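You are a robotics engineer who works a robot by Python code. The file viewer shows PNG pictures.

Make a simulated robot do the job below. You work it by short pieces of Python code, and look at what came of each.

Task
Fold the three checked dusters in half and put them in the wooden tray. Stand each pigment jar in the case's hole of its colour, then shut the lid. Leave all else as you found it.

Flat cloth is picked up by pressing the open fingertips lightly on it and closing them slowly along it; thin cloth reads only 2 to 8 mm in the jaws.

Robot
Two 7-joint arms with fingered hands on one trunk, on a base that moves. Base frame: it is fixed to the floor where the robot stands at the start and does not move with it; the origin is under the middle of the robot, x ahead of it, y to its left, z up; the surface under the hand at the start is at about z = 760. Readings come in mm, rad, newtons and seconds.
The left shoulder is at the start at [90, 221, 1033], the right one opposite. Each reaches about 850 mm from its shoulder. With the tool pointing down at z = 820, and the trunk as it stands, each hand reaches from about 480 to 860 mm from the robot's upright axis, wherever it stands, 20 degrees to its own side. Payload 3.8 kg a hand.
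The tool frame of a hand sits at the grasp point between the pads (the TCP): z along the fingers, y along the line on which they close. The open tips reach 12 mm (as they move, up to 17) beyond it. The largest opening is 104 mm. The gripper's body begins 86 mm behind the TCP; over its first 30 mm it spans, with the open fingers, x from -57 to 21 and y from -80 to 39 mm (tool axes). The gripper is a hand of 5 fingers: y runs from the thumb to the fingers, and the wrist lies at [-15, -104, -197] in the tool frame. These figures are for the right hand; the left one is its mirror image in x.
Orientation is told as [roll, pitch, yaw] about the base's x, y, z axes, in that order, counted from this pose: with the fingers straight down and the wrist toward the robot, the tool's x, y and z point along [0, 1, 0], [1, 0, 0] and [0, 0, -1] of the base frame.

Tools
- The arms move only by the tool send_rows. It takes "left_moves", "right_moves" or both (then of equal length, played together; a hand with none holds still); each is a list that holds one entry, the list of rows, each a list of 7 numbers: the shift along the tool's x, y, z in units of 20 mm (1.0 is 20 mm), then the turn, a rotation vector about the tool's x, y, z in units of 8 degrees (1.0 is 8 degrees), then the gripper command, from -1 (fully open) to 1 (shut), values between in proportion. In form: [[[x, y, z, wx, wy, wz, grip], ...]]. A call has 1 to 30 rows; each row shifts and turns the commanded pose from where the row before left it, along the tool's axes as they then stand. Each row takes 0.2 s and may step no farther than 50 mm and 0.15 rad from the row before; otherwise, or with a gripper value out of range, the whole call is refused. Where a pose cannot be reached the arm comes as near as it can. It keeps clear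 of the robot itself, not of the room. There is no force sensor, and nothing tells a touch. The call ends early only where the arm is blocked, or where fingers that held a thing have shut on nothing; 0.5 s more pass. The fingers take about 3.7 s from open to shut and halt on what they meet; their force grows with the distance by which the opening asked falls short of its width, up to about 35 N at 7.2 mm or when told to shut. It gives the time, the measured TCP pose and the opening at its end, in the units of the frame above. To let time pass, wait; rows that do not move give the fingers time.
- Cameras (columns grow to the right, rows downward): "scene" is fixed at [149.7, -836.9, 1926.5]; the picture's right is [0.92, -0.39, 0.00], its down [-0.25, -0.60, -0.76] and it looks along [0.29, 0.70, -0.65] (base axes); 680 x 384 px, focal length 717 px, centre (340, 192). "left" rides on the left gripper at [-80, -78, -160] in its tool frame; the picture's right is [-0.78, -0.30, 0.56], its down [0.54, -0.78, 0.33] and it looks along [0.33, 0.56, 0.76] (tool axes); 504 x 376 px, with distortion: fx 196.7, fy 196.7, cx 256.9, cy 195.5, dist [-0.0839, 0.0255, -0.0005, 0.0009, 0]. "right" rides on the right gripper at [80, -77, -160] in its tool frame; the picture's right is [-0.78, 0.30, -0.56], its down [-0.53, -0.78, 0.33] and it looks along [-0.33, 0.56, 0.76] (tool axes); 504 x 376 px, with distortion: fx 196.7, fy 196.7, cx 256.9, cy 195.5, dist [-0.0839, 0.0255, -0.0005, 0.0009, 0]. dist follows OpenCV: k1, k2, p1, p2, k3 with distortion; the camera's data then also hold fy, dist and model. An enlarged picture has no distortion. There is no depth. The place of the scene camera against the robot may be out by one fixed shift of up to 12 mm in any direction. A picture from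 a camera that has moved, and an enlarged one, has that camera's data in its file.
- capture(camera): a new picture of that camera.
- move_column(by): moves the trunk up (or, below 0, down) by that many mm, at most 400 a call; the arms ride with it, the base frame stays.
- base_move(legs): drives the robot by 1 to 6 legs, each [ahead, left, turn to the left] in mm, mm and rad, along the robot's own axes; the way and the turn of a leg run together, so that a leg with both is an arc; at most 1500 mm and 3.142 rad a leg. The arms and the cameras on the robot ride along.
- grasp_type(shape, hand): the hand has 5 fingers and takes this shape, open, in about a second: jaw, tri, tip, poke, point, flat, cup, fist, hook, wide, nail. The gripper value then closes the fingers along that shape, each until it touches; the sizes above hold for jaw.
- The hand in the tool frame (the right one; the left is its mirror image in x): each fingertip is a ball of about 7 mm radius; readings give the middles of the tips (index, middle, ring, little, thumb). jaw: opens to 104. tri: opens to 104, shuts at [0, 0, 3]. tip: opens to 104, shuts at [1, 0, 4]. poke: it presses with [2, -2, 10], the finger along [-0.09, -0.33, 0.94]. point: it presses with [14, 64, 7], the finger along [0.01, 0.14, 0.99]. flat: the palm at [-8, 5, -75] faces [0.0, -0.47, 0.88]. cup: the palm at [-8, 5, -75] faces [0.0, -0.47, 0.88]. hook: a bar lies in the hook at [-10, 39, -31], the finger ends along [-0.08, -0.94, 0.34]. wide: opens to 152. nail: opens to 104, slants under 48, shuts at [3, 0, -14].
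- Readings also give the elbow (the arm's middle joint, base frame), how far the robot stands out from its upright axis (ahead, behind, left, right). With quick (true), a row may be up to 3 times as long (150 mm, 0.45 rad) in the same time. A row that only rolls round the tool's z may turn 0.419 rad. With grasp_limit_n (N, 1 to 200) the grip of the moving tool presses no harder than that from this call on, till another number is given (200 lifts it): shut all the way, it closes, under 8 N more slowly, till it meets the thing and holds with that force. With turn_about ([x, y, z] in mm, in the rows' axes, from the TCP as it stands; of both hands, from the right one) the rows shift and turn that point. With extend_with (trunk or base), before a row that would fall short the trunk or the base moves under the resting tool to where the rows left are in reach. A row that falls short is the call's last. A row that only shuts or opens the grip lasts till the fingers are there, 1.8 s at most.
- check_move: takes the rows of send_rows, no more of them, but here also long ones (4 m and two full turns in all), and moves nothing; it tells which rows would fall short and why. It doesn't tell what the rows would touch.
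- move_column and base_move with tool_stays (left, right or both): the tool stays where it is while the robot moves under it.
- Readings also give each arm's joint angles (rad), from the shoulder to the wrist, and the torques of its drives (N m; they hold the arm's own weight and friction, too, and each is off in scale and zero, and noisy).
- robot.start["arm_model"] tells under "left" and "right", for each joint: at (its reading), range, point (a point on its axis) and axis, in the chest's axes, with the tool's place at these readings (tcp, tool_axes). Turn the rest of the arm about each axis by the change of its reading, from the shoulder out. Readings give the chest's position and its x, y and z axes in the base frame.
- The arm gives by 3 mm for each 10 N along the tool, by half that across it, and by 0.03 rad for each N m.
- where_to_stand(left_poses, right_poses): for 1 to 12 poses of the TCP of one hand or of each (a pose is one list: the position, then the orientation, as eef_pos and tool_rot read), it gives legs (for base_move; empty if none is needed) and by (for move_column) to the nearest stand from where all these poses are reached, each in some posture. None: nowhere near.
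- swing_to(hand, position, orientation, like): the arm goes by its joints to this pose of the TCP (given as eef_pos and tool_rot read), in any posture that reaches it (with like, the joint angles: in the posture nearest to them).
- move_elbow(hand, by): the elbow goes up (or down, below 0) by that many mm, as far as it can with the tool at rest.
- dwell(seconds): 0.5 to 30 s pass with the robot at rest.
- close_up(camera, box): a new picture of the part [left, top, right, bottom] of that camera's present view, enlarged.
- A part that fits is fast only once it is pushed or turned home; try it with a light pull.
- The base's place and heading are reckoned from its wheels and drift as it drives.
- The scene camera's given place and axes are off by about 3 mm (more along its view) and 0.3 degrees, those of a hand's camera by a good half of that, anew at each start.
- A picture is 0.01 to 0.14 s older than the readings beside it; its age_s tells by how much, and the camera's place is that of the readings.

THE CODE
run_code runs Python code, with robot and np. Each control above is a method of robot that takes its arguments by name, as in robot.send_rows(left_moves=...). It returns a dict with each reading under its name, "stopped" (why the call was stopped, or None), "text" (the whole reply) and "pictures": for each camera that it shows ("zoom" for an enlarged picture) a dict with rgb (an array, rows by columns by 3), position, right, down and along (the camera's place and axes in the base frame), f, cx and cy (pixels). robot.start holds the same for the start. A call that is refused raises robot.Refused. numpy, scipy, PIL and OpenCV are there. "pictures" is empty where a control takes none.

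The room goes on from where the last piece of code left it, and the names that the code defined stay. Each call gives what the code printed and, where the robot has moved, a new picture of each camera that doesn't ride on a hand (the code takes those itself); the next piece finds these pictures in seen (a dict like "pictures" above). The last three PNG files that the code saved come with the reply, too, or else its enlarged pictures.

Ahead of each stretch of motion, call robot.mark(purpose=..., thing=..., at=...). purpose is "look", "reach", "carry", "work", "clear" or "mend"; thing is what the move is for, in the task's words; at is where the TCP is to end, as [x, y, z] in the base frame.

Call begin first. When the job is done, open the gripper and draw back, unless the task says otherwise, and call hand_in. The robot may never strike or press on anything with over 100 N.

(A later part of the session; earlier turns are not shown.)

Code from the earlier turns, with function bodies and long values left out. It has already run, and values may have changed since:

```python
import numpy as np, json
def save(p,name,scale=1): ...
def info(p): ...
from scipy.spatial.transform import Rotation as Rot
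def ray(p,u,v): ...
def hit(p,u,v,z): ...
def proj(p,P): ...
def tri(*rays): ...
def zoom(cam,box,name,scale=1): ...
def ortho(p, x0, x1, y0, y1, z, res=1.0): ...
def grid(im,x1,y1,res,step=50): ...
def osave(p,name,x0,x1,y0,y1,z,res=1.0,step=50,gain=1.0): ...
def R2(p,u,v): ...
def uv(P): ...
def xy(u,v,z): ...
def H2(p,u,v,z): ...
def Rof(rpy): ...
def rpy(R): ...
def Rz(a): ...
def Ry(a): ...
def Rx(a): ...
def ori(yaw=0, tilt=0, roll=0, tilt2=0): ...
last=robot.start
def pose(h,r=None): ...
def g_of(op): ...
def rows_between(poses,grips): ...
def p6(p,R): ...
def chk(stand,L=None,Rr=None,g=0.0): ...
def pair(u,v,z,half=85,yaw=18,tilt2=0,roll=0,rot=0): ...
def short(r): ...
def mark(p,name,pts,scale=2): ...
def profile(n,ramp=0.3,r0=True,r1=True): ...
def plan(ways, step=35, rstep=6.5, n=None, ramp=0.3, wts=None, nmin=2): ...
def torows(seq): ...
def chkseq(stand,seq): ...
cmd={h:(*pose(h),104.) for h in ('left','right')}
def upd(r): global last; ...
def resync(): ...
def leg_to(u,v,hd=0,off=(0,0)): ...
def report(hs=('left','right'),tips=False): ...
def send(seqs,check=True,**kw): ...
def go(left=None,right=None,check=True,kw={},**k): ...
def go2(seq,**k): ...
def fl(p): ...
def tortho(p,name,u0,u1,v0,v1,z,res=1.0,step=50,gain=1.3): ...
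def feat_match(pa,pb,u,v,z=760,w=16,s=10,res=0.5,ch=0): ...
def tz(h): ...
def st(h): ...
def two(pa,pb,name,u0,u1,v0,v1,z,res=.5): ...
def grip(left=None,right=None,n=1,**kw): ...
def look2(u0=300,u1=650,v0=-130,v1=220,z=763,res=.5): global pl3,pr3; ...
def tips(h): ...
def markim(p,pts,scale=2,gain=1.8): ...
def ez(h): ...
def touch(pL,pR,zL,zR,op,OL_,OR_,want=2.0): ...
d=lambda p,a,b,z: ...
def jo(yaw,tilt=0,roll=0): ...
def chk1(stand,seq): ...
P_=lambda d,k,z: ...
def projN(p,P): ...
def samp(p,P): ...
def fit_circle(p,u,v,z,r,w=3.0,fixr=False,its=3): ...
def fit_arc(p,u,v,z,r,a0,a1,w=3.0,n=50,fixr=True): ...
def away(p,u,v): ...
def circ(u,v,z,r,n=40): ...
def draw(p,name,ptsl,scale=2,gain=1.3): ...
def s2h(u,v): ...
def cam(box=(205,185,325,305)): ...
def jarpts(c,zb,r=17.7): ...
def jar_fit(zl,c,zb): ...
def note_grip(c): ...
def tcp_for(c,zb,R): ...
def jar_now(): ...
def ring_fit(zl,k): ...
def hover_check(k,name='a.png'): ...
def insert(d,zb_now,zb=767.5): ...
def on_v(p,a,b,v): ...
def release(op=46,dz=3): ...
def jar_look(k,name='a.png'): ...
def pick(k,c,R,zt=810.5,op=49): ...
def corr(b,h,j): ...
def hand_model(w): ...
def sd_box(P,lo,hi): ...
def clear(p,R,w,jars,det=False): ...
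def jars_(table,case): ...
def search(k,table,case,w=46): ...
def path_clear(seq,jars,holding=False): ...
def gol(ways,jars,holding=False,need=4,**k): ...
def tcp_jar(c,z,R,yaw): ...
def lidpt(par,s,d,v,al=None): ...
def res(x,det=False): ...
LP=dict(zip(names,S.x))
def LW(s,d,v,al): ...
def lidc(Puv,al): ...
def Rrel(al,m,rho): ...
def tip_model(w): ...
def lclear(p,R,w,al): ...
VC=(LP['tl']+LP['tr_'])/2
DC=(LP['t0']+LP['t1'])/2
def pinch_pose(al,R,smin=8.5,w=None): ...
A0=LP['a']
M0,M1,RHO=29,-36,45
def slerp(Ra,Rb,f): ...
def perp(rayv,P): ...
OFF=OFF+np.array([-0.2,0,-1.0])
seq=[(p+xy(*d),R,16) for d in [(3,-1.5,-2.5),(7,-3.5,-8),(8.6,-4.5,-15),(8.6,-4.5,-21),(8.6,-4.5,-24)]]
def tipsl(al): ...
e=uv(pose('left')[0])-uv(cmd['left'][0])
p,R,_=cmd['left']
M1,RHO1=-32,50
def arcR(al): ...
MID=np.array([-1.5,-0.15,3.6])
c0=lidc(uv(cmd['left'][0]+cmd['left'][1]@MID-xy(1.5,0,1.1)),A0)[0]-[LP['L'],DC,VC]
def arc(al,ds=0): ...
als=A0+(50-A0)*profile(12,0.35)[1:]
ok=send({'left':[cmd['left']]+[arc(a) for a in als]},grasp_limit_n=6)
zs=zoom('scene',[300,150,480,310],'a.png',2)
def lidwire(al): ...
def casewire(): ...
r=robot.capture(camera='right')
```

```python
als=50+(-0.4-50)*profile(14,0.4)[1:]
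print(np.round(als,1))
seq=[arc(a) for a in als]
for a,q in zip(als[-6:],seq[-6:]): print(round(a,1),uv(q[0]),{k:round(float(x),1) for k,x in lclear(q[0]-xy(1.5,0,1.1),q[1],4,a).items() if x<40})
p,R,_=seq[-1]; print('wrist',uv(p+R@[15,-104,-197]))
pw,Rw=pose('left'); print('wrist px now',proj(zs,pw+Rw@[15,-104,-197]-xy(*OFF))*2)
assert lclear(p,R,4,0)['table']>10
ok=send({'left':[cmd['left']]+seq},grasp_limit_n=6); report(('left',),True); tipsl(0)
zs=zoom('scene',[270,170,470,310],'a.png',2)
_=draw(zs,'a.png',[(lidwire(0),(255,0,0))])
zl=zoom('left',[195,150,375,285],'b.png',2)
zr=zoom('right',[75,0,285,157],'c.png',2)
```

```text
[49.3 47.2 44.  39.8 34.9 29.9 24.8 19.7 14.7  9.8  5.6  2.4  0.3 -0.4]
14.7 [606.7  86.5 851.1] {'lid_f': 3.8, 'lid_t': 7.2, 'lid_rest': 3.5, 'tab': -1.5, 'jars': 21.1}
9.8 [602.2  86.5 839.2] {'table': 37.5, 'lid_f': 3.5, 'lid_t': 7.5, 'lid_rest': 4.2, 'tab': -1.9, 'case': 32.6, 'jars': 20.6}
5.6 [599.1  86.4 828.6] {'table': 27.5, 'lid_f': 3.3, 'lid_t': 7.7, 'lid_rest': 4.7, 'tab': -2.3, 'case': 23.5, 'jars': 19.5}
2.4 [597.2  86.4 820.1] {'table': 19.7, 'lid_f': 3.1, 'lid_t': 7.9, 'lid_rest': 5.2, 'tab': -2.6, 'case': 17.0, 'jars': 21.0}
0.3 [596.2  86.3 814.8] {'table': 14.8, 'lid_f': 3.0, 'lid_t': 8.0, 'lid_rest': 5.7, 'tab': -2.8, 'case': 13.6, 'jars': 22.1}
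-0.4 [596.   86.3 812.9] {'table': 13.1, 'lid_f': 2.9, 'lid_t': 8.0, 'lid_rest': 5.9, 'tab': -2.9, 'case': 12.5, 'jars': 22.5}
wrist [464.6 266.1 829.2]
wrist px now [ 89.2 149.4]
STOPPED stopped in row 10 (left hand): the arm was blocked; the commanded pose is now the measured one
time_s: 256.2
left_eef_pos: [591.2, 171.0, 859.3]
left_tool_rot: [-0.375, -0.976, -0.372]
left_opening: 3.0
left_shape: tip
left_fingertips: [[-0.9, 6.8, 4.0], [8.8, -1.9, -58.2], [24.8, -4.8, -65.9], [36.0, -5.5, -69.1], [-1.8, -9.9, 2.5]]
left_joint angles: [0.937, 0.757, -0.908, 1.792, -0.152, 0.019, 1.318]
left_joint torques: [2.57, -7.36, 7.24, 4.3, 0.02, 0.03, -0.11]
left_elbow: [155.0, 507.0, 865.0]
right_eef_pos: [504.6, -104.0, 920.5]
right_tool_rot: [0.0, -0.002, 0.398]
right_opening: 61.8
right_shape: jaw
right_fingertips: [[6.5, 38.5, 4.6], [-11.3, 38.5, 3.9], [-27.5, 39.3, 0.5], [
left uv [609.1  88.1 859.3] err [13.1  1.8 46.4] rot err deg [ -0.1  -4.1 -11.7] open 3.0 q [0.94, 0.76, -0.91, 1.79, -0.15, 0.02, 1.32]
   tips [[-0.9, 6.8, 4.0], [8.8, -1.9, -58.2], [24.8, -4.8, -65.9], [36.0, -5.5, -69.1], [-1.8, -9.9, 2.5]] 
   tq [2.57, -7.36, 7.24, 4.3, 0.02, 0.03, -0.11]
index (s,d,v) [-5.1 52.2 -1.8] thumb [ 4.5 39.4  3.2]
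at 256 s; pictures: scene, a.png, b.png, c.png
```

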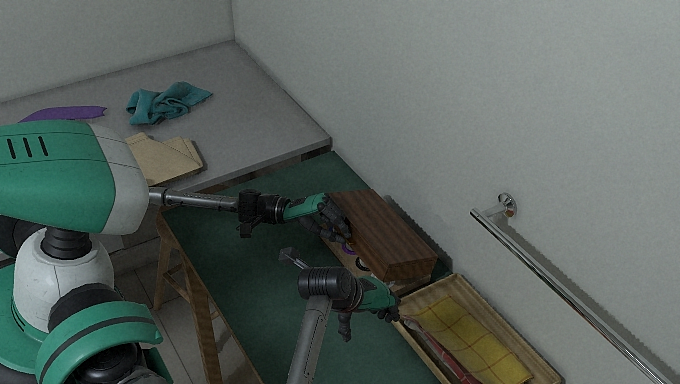

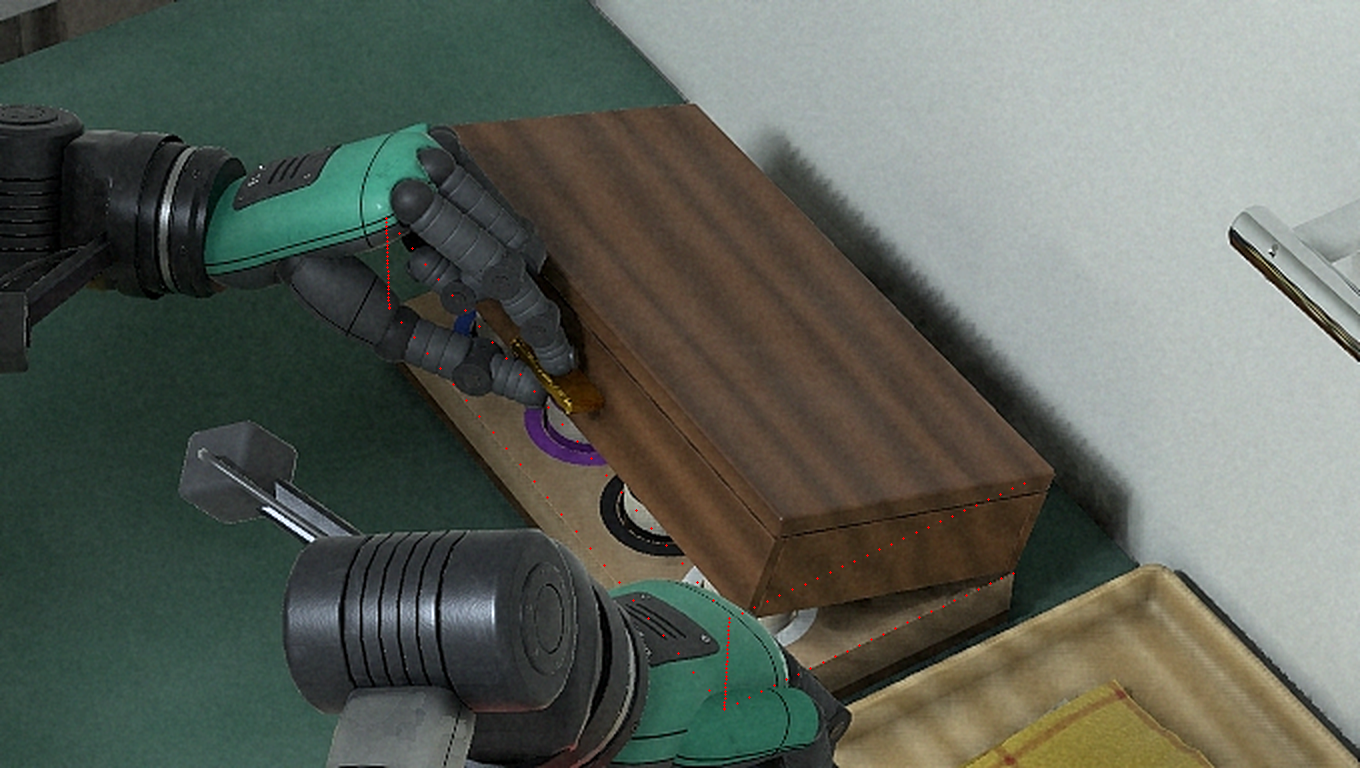

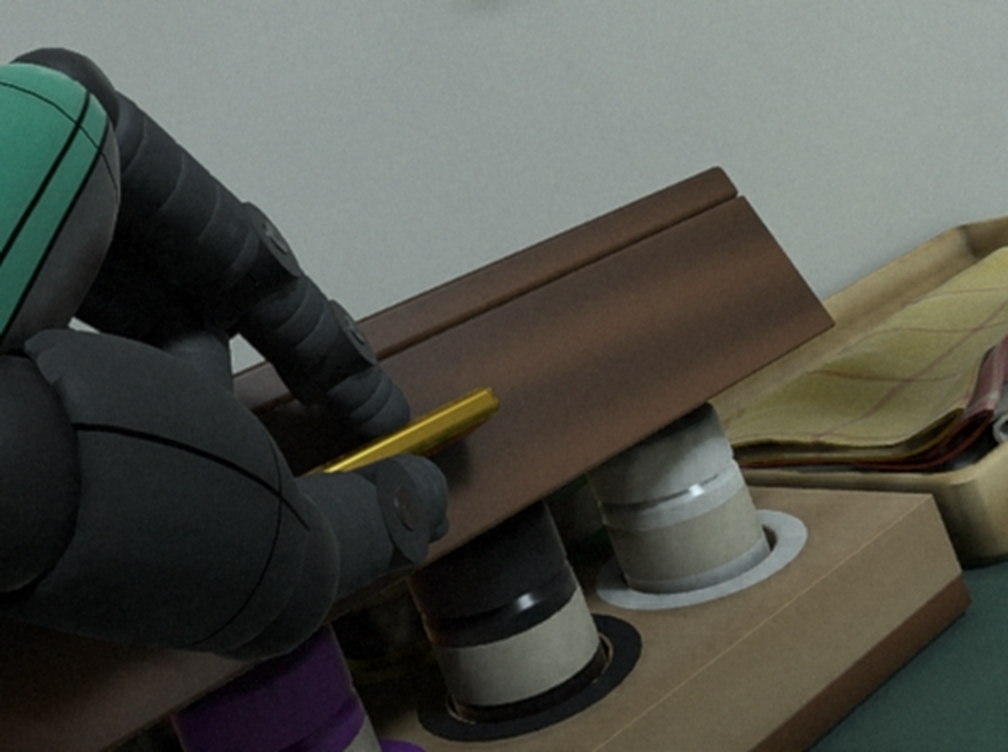

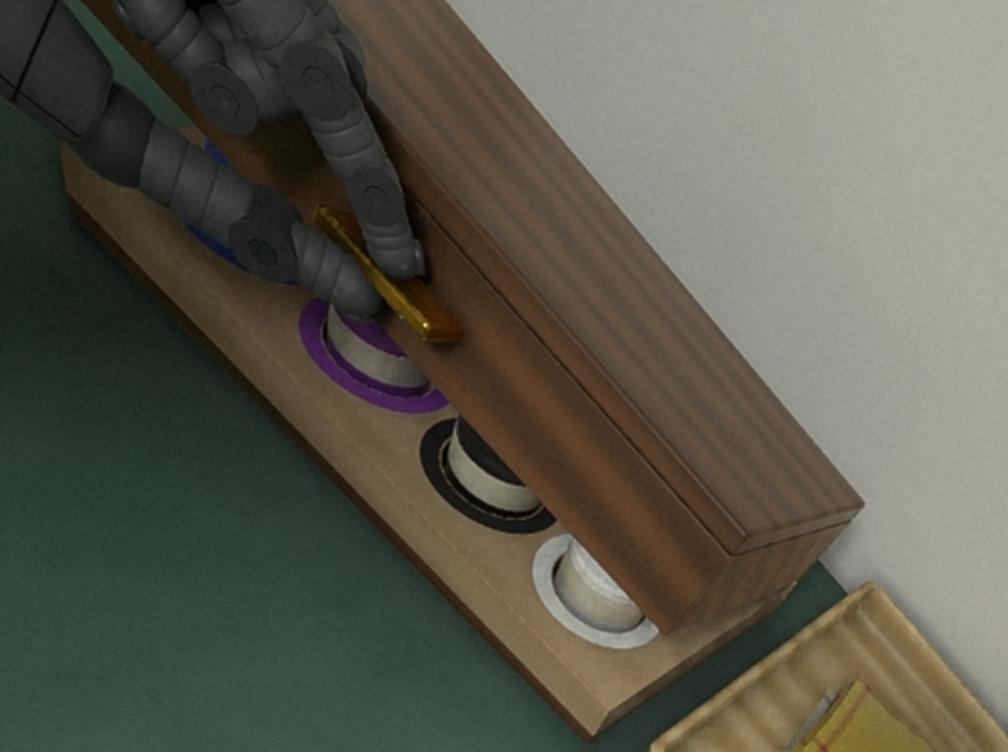

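```python
resync(); print(cmd['left'][2])
print(last['text'])
sc=robot.capture(camera='scene')['pictures']['scene']
print('elbow uv',uv(np.array(last['left_elbow'])),'px',proj(sc,np.array(last['left_elbow'])-xy(*OFF)))
# bench corner at the wall, and its edge
def hit_u(pic,px,u0):
    o,d=ray(pic,*px); n=xy(1,0,0); return uv(o+d*((u0-o@n)/(d@n)))
print('bench corner',hit_u(sc,(333,137),800),'table corner',hit_u(sc,(333,150),800))
am=robot.start['arm_model']['left']; print(am)
zb=zoom('scene',[100,100,345,238],'a.png',2)
```

```text
0
time_s: 256.2
left_eef_pos: [591.2, 171.0, 859.3]
left_tool_rot: [-0.375, -0.976, -0.372]
left_opening: 3.0
left_shape: tip
left_fingertips: [[-0.9, 6.8, 4.0], [8.8, -1.9, -58.2], [24.8, -4.8, -65.9], [36.0, -5.5, -69.1], [-1.8, -9.9, 2.5]]
left_joint angles: [0.937, 0.757, -0.908, 1.792, -0.152, 0.019, 1.318]
left_joint torques: [2.57, -7.36, 7.24, 4.3, 0.02, 0.03, -0.11]
left_elbow: [155.0, 507.0, 865.0]
right_eef_pos: [504.6, -104.0, 920.5]
right_tool_rot: [0.0, -0.002, 0.398]
right_opening: 61.8
right_shape: jaw
right_fingertips: [[6.5, 38.5, 4.6], [-11.3, 38.5, 3.9], [-27.5, 39.3, 0.5], [-43.1, 40.7, -12.3], [-0.1, -38.4, 2.9]]
right_joint angles: [1.841, 1.393, -1.29, 2.197, -1.759, 1.241, -2.559]
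right_joint torques: [7.76, -0.24, 8.02, -2.1, -0.47, -0.71, -0.06]
right_elbow: [207.9, -402.0, 1042.1]
left joints allow a turn about the tool's z of: [4.887, -3.142]
trunk travel left (down, up): [-127.0, 329.0]
robot x, y, heading: [-25.7, 78.5, 0.14]
stands out: [650.0, 340.0, 480.0, 570.0]
chest position: [20.7, 78.9, 1045.9]
chest axes: [[0.9513, 0.1331, -0.2779], [-0.1383, 0.9904, 0.0012], [0.2754, 0.0373, 0.9606]]
stopped in row 10 (left hand): the arm was blocked; the commanded pose is now the measured one
elbow uv [223.2 480.9 865. ] px [110.8 191.3]
bench corner [800.  478.7 798. ] table corner [800.  479.3 754.4]
{'at': [1.48301, 1.41721, -0.49463, 2.30925, 1.50901, -1.71234, 0.81158], 'range': [[-1.15192, 2.96706], [-0.40143, 2.56563], [-2.56563, 2.56563], [0.03491, 2.51327], [-2.86234, 2.86234], [-2.00713, 2.00713], [-3.00197, 3.00197]], 'point': [[39.6, 152.0, 0.2], [39.6, 221.0, 0.2], [53.0, 307.6, -1.0], [100.2, 507.5, 21.0], [145.8, 452.2, 103.2], [212.7, 291.9, 243.1], [256.9, 292.4, 210.2]], 'axis': [[0.0, -1.0, -0.0001], [0.0873, -0.0001, 0.9962], [-0.1523, -0.9882, 0.0133], [0.8251, -0.1345, -0.5488], [-0.2999, 0.7189, -0.6271], [-0.427, -0.689, -0.5856], [-0.8023, -0.0102, 0.5969]], 'slides': [False, False, False, False, False, False, False], 'tcp': [368.6, 279.1, 83.1], 'tool_axes': [[-0.0087, 0.9999, 0.0054], [0.9595, 0.0068, 0.2815], [0.2815, 0.0076, -0.9595]]}
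at 256 s; pictures: a.png
```

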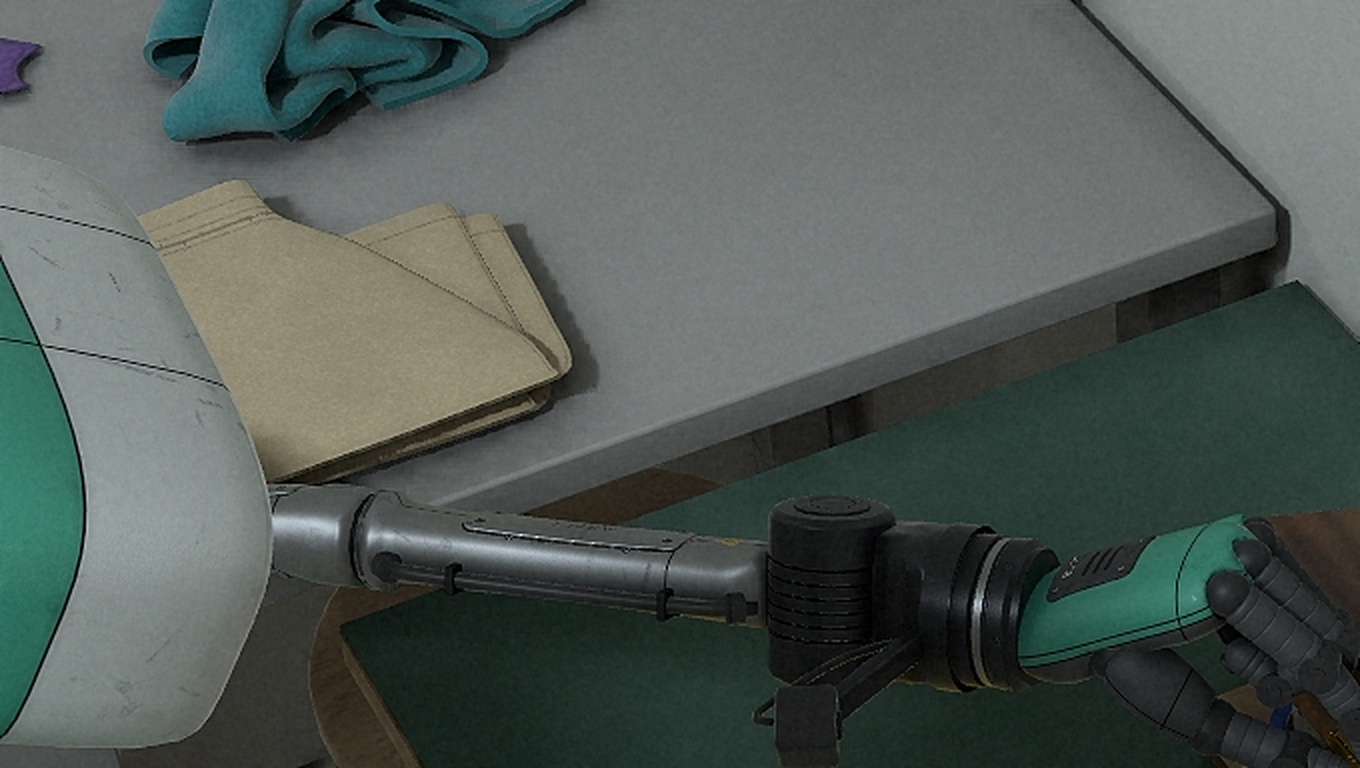

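```python
robot.mark(purpose='mend',thing="case's lid",at=fl(pose('left')[0]))
r=robot.move_elbow(hand='left',by=130); upd(r); print(r['text'])
print('elbow',uv(np.array(last['left_elbow'])))
resync(); report(('left',),True)
zb=zoom('scene',[100,100,345,238],'a.png',2)
zr=zoom('right',[75,0,285,157],'c.png',2)
```

```text
time_s: 258.7
left_eef_pos: [588.5, 168.6, 861.9]
left_tool_rot: [-0.387, -0.981, -0.365]
left_opening: 4.1
left_shape: tip
left_fingertips: [[-1.5, 7.0, 4.2], [8.2, -1.8, -58.5], [24.8, -3.5, -65.0], [36.3, -5.8, -70.0], [-5.0, -8.3, 2.3]]
left_joint angles: [1.511, 0.885, -1.623, 1.799, 1.693, 0.374, -0.187]
left_joint torques: [9.33, 4.82, 7.57, -2.04, 0.2, 0.93, -0.43]
left_elbow: [193.2, 536.0, 963.9]
left hand out of reach, approached as far as the arm can: row 1
right_eef_pos: [503.6, -104.2, 922.1]
right_tool_rot: [-0.002, -0.004, 0.398]
right_opening: 61.8
right_shape: jaw
right_fingertips: [[6.5, 38.5, 4.6], [-11.3, 38.5, 3.9], [-27.5, 39.3, 0.5], [-43.1, 40.7, -12.3], [-0.1, -38.4, 2.9]]
right_joint angles: [1.843, 1.393, -1.288, 2.199, -1.758, 1.244, -2.559]
right_joint torques: [7.71, 0.61, 7.81, -2.53, -0.41, -0.75, -0.15]
right_elbow: [206.9, -403.0, 1042.0]
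trunk travel left (down, up): [-127.0, 329.0]
robot x, y, heading: [-26.0, 78.0, 0.14]
stands out: [650.0, 340.0, 490.0, 570.0]
chest position: [19.8, 78.6, 1045.6]
chest axes: [[0.9514, 0.1329, -0.2777], [-0.1381, 0.9904, 0.0009], [0.2752, 0.0375, 0.9607]]
elbow [265.  504.4 963.9]
left uv [606.1  86.1 861.9] err [0. 0. 0.] rot err deg [0. 0. 0.] open 4.1 q [1.51, 0.88, -1.62, 1.8, 1.69, 0.37, -0.19]
   tips [[-1.5, 7.0, 4.2], [8.2, -1.8, -58.5], [24.8, -3.5, -65.0], [36.3, -5.8, -70.0], [-5.0, -8.3, 2.3]] 
   tq [9.33, 4.82, 7.57, -2.04, 0.2, 0.93, -0.43]
at 259 s; pictures: scene, a.png, c.png
```

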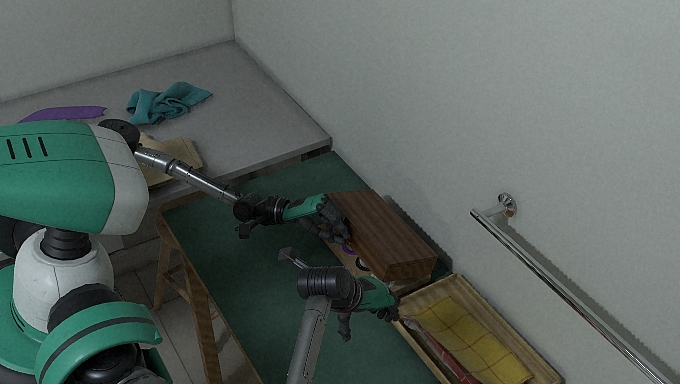

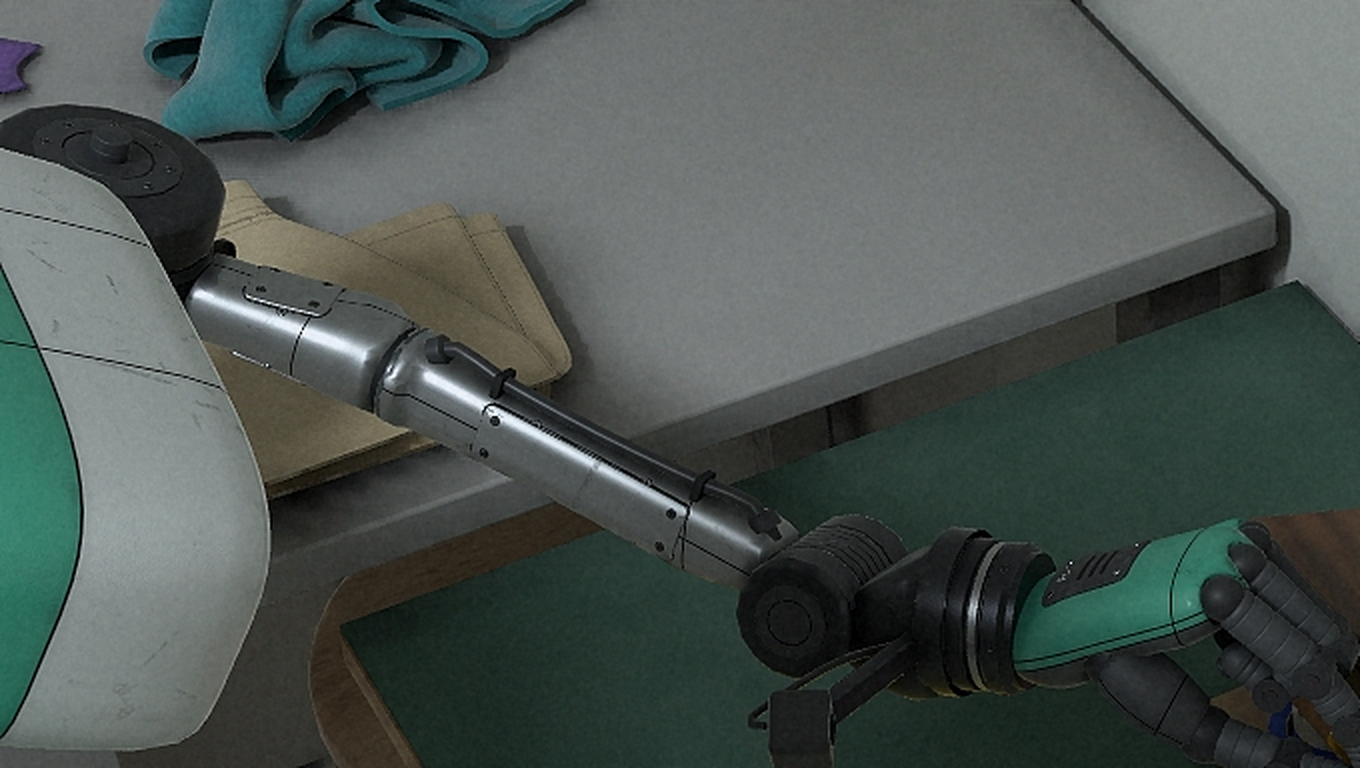

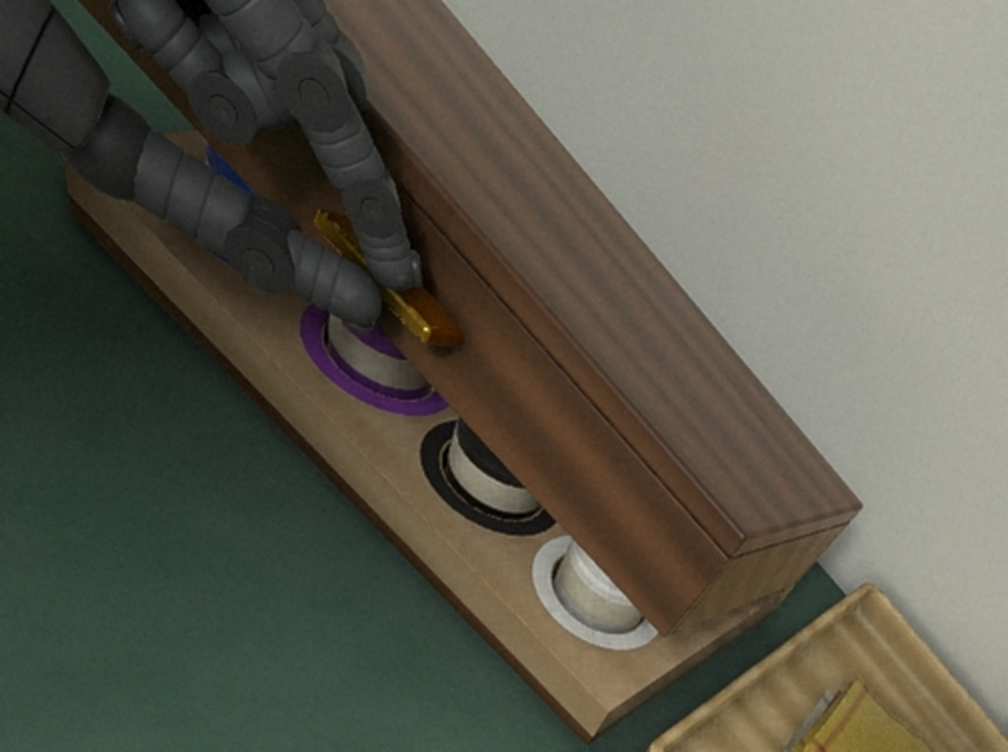

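```python
zs=zoom('scene',[305,212,385,257],'a.png',2)
zl=zoom('left',[215,195,315,270],'b.png',2)
zr2=zoom('right',[130,25,190,80],'c.png',2)
for a in (17,18,19): print(a); tipsl(a)
p,R=pose('left'); T=np.array(last['left_fingertips']); fi=p+R@T[0]; th_=p+R@T[4]
# lid angle from the scene camera
zs2=zoom('scene',[270,170,470,310],'d.png',2)
_=draw(zs2,'d.png',[(lidwire(18),(255,0,0)),(casewire(),(0,255,255))])
def tabw(al,off): return [xy(*(lidpt(LP,s_,d_,v_,al)+off)) for s_ in (LP['L'],LP['L']+LP['th']) for d_ in (LP['t0'],LP['t1']) for v_ in np.linspace(LP['tr_'],LP['tl'],12)]
_=draw(zs,'a.png',[(tabw(18,0),(0,255,255)),([fi-xy(*OFF),th_-xy(*OFF)],(255,0,0))],gain=1.8)
_=draw(zl,'b.png',[(tabw(18,OFF),(0,255,255)),([fi,th_],(255,0,0))],gain=1.8)
save(zr2,'c.png',2)
```

```text
17
index (s,d,v) [14.7 12.  -4.4] thumb [21.9 -1.7 -1.3]
18
index (s,d,v) [15.2  9.3 -4.4] thumb [22.2 -4.5 -1.3]
19
index (s,d,v) [15.8  6.7 -4.4] thumb [22.5 -7.3 -1.3]
at 259 s; pictures: a.png, b.png, c.png
```

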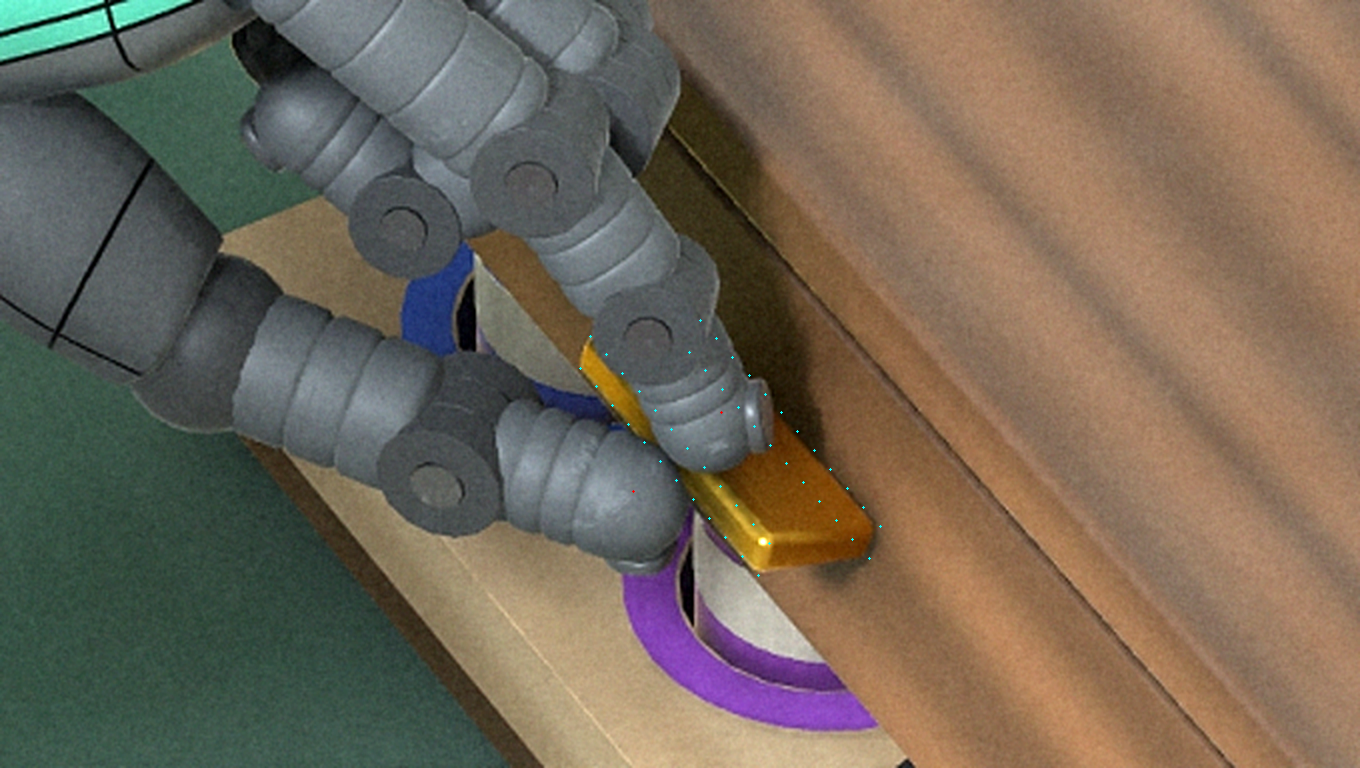

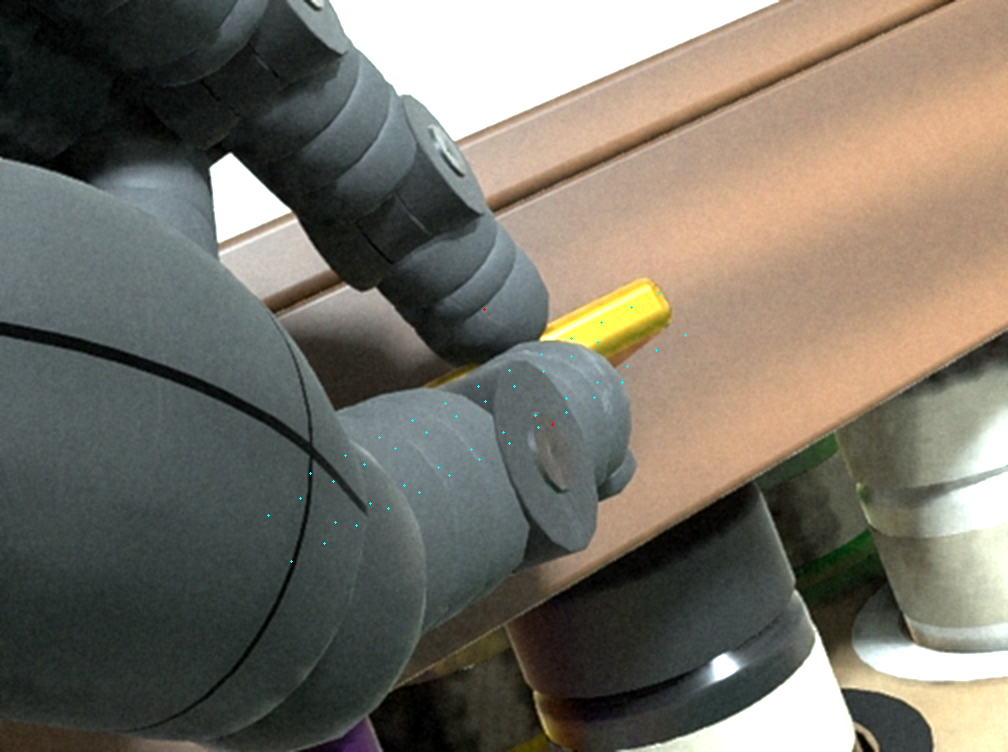

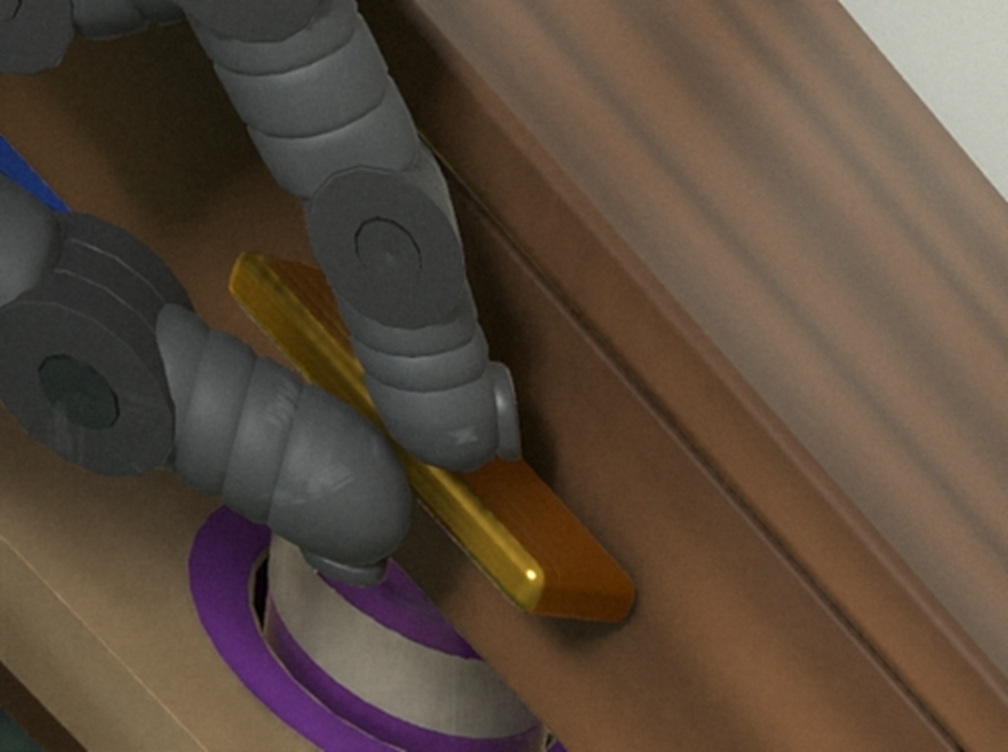

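```python
pn,Rn=pose('left'); AN=18.0
c1=lidc(uv(pn+Rn@MID),AN)[0]-[LP['L'],DC,VC]; print('mid now',c1,'elbow',uv(np.array(last['left_elbow'])),'t',last['time_s'])
dR=Rn@arcR(AN).T
def arc2(al):
    f=min((AN-al)/10,1)
    R=Rot.from_rotvec(Rot.from_matrix(dR).as_rotvec()*(1-f)).as_matrix()@arcR(al)
    P=lidpt({**LP,'psi':0},LP['L']+c1[0]-2.5*f,DC+c1[1],VC+c1[2],al)+OFF
    return (xy(*P)-R@MID,R,0)
print(uv(arc2(AN)[0])-uv(pn), uv(arc2(0)[0]))
robot.mark(purpose='work',thing="case's lid",at=fl(arc2(-0.8)[0]))
ok=send({'left':[cmd['left']]+[arc2(a) for a in (17,14.5,11.5,8.5,6)]},grasp_limit_n=6)
print('elbow',uv(np.array(last['left_elbow']))); report(('left',),True); tipsl(6)
if ok and last['left_elbow'][2]>925:
    ok=send({'left':[cmd['left']]+[arc2(a) for a in (4.2,2.4,0.9,-0.2,-0.8)]},grasp_limit_n=6)
    print('elbow',uv(np.array(last['left_elbow']))); report(('left',),True); tipsl(0)
zs=zoom('scene',[270,170,470,310],'a.png',2)
_=draw(zs,'a.png',[(lidwire(0),(255,0,0))])
zl=zoom('left',[195,150,375,285],'b.png',2)
zr=zoom('right',[75,0,285,157],'c.png',2)
```

```text
mid now [17.1  2.8 -2.1] elbow [265.  504.4 963.9] t 258.7
[-0.  0.  0.] [593.3  85.9 815.7]
elbow [265.6 502.4 960.9]
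left uv [595.1  86.2 830.7] err [-1.7  0.2 -0.6] rot err deg [ 0.1 -0.1  0.2] open 4.8 q [1.51, 0.87, -1.7, 1.77, 1.5, 0.43, -0.15]
   tips [[-1.5, 7.2, 3.1], [8.2, -1.8, -58.5], [24.8, -3.5, -65.0], [36.3, -5.8, -70.0], [-4.8, -9.3, 2.7]] 
   tq [10.78, 5.54, 8.64, -3.26, 0.32, 1.03, -0.5]
index (s,d,v) [14.3  8.7 -4.2] thumb [22.  -5.6 -0. ]
elbow [265.3 500.3 954.1]
left uv [591.7  86.4 814.3] err [-1.3  0.5  0.7] rot err deg [0.  0.1 0.2] open 4.8 q [1.48, 0.86, -1.71, 1.75, 1.45, 0.46, -0.21]
   tips [[-1.5, 7.2, 3.1], [8.2, -1.8, -58.5], [24.8, -3.5, -65.0], [36.3, -5.8, -70.0], [-4.8, -9.3, 2.7]] 
   tq [9.51, 5.91, 8.24, -3.14, 0.43, 0.8, -0.56]
index (s,d,v) [14.   7.9 -4.3] thumb [22.3 -5.9  0.7]
at 261 s; pictures: scene, a.png, b.png, c.png
```

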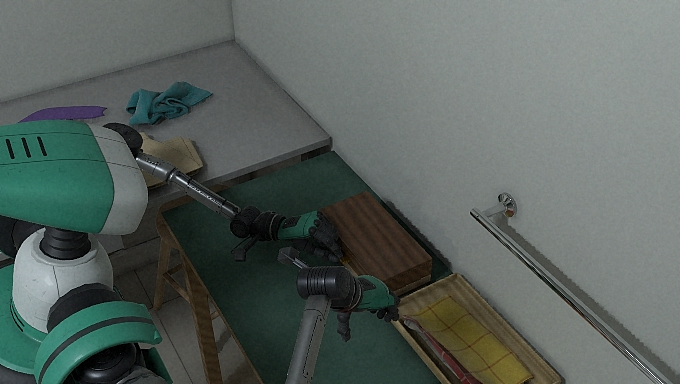

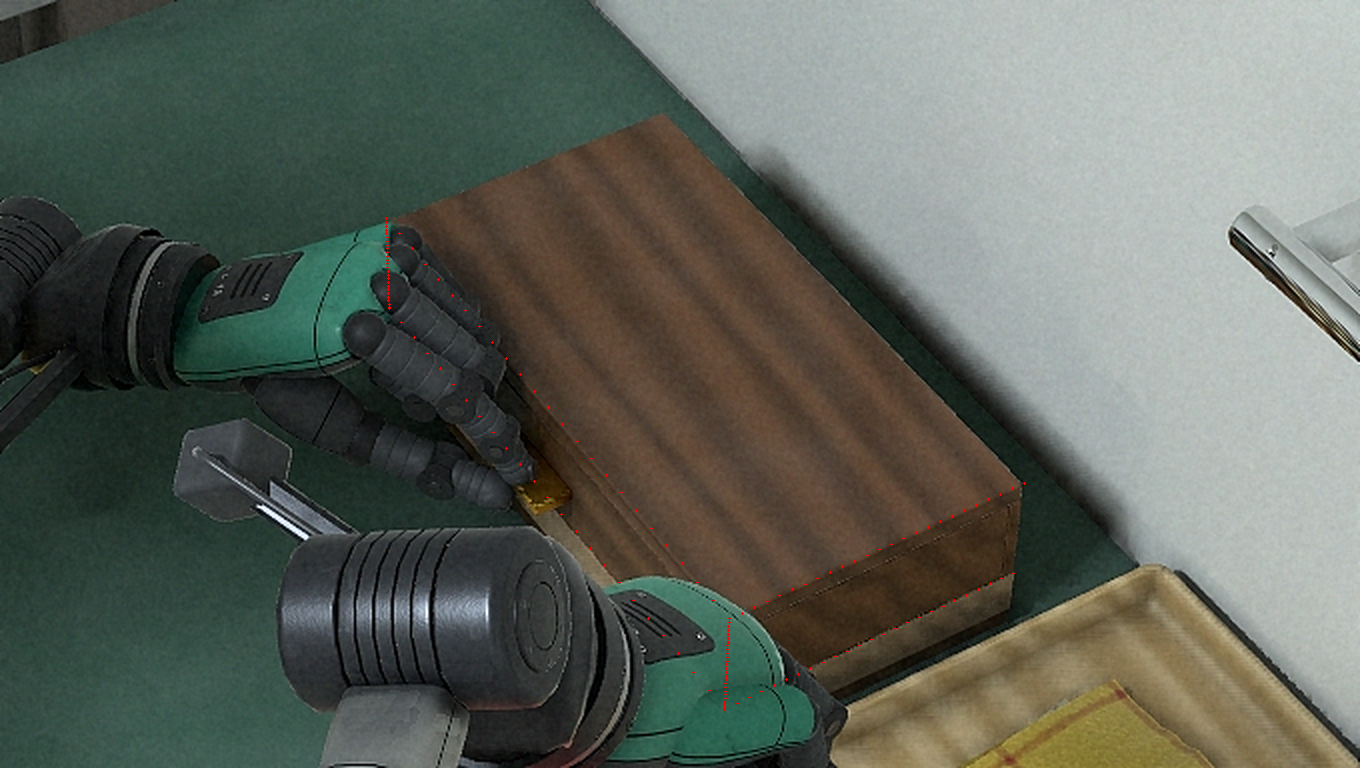

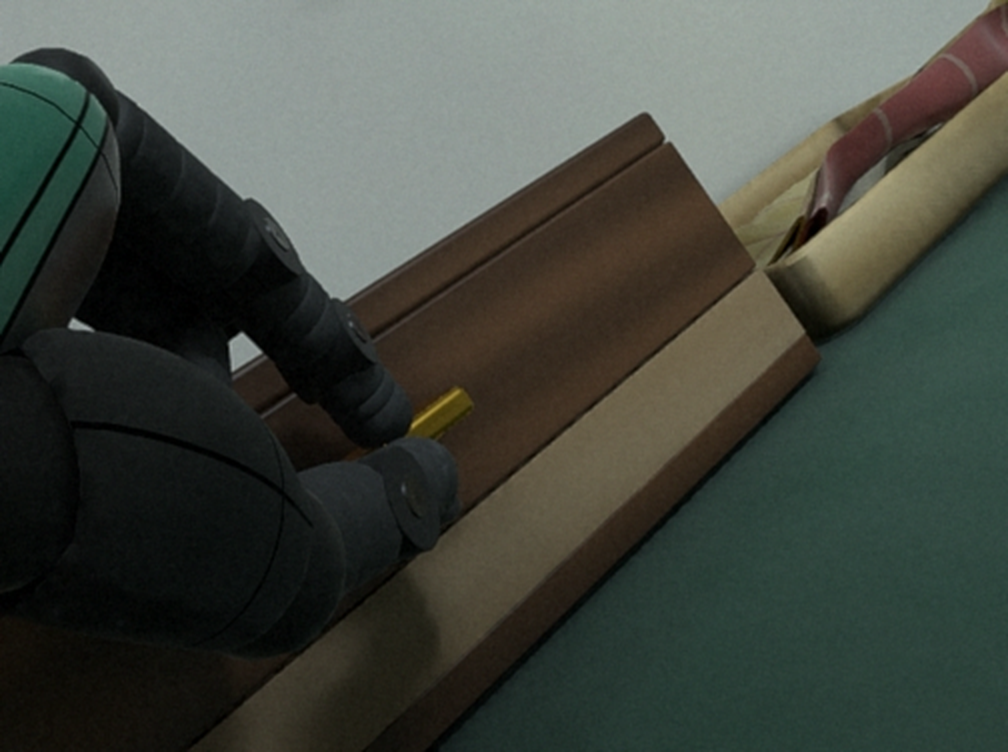

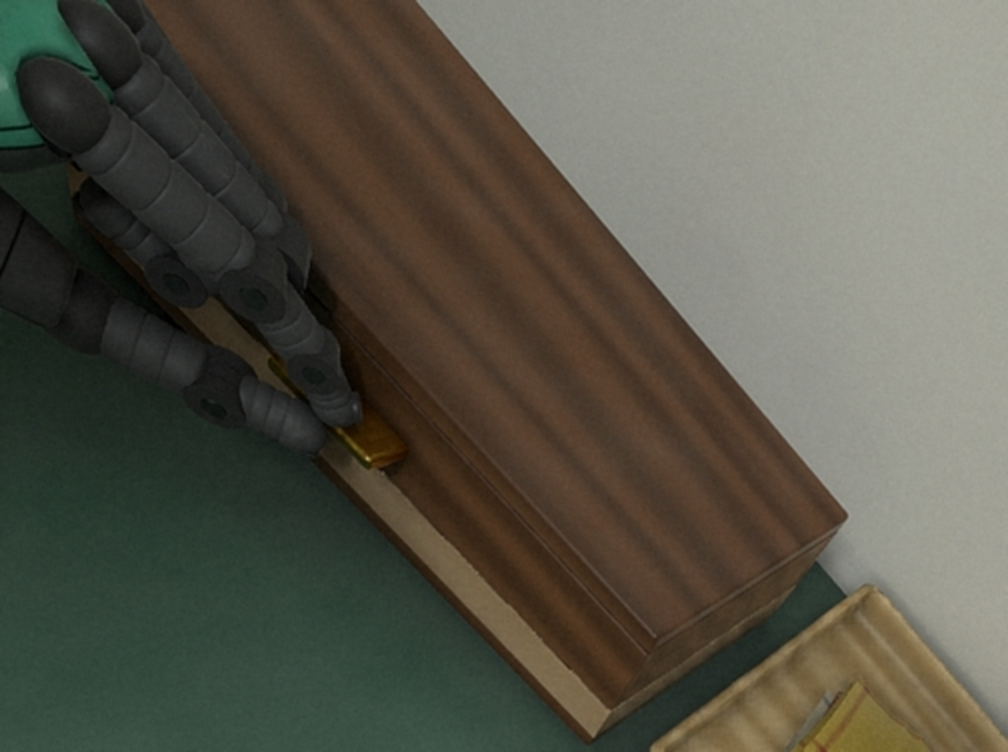

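```python
p,R,_=cmd['left']
Rend=slerp(R,jo(-40,20),0.7); pend=xy(520,125,915)
robot.mark(purpose='clear',thing="case's lid",at=fl(pend))
s1=[(p+xy(0,0,1.5),R,12),(p+xy(-2,0.5,2.5),R,17),(p+xy(-7,1.5,3),R,22),(p+xy(-16,4,5),R,27)]
w=[s1[-1],(p+xy(-38,12,22),slerp(R,Rend,0.2),45),(pend,Rend,95)]
s2=plan({'left':w},step=16,rstep=4,ramp=0.2)['left'][1:]
for q in s1+s2: print(uv(q[0]),round(q[2]),{k:round(float(x)) for k,x in lclear(*q,0).items() if x<25})
ok=send({'left':[cmd['left']]+s1+s2},grasp_limit_n=200); report(('left',),True); print('elbow',uv(np.array(last['left_elbow'])))
zs=zoom('scene',[290,175,570,384],'a.png',2)
r=robot.capture(camera='left'); pl=r['pictures']['left']; save(pl,'b.png',2)
zr=zoom('right',[75,0,335,195],'c.png',2)
```

```text
[593.   85.9 815.1] 12 {'table': 16, 'lid_f': 3, 'lid_t': 11, 'lid_rest': 9, 'tab': -1, 'case': 15, 'jars': 23}
[591.   86.4 816.1] 17 {'table': 17, 'lid_f': 4, 'lid_t': 14, 'lid_rest': 11, 'tab': 1, 'case': 17, 'jars': 24}
[586.   87.4 816.6] 22 {'table': 18, 'lid_f': 9, 'lid_t': 20, 'lid_rest': 14, 'tab': 6, 'case': 21}
[577.   89.9 818.6] 27 {'table': 20, 'lid_f': 17, 'lid_rest': 21, 'tab': 14}
[571.5  91.6 821.9] 31 {'lid_f': 21, 'tab': 20}
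[560.   95.7 830.4] 40 {}
[550.8 100.  840.9] 49 {}
[542.7 104.4 852.4] 58 {}
[535.3 108.9 864.9] 66 {}
[528.9 113.6 878.5] 75 {}
[523.9 118.4 893.3] 83 {}
[520.8 123.  908.1] 91 {}
[520. 125. 915.] 95 {}
NOT SENT left hand would fall short: row 13 (row 13: joint 3, 5 at its end (1 is at the shoulder); short by 8.0 mm and 0.035 rad; another posture of the arm reaches the last pose; with extend_with the robot looks for a place from which the rows are in reach)
left fingertips at the last pose, as now bent (base frame): [[506.0, 192.0, 913.0], [480.0, 223.0, 961.0], [485.0, 240.0, 966.0], [488.0, 252.0, 969.0], [493.0, 197.0, 905.0]]
left uv [591.7  86.4 814.3] err [-1.3  0.5  0.7] rot err deg [0.  0.1 0.2] open 4.8 q [1.48, 0.86, -1.71, 1.75, 1.45, 0.46, -0.21]
   tips [[-1.5, 7.2, 3.1], [8.2, -1.8, -58.5], [24.8, -3.5, -65.0], [36.3, -5.8, -70.0], [-4.8, -9.3, 2.7]] 
   tq [9.51, 5.91, 8.24, -3.14, 0.43, 0.8, -0.56]
elbow [265.3 500.3 954.1]
at 261 s; pictures: scene, a.png, b.png, c.png
```

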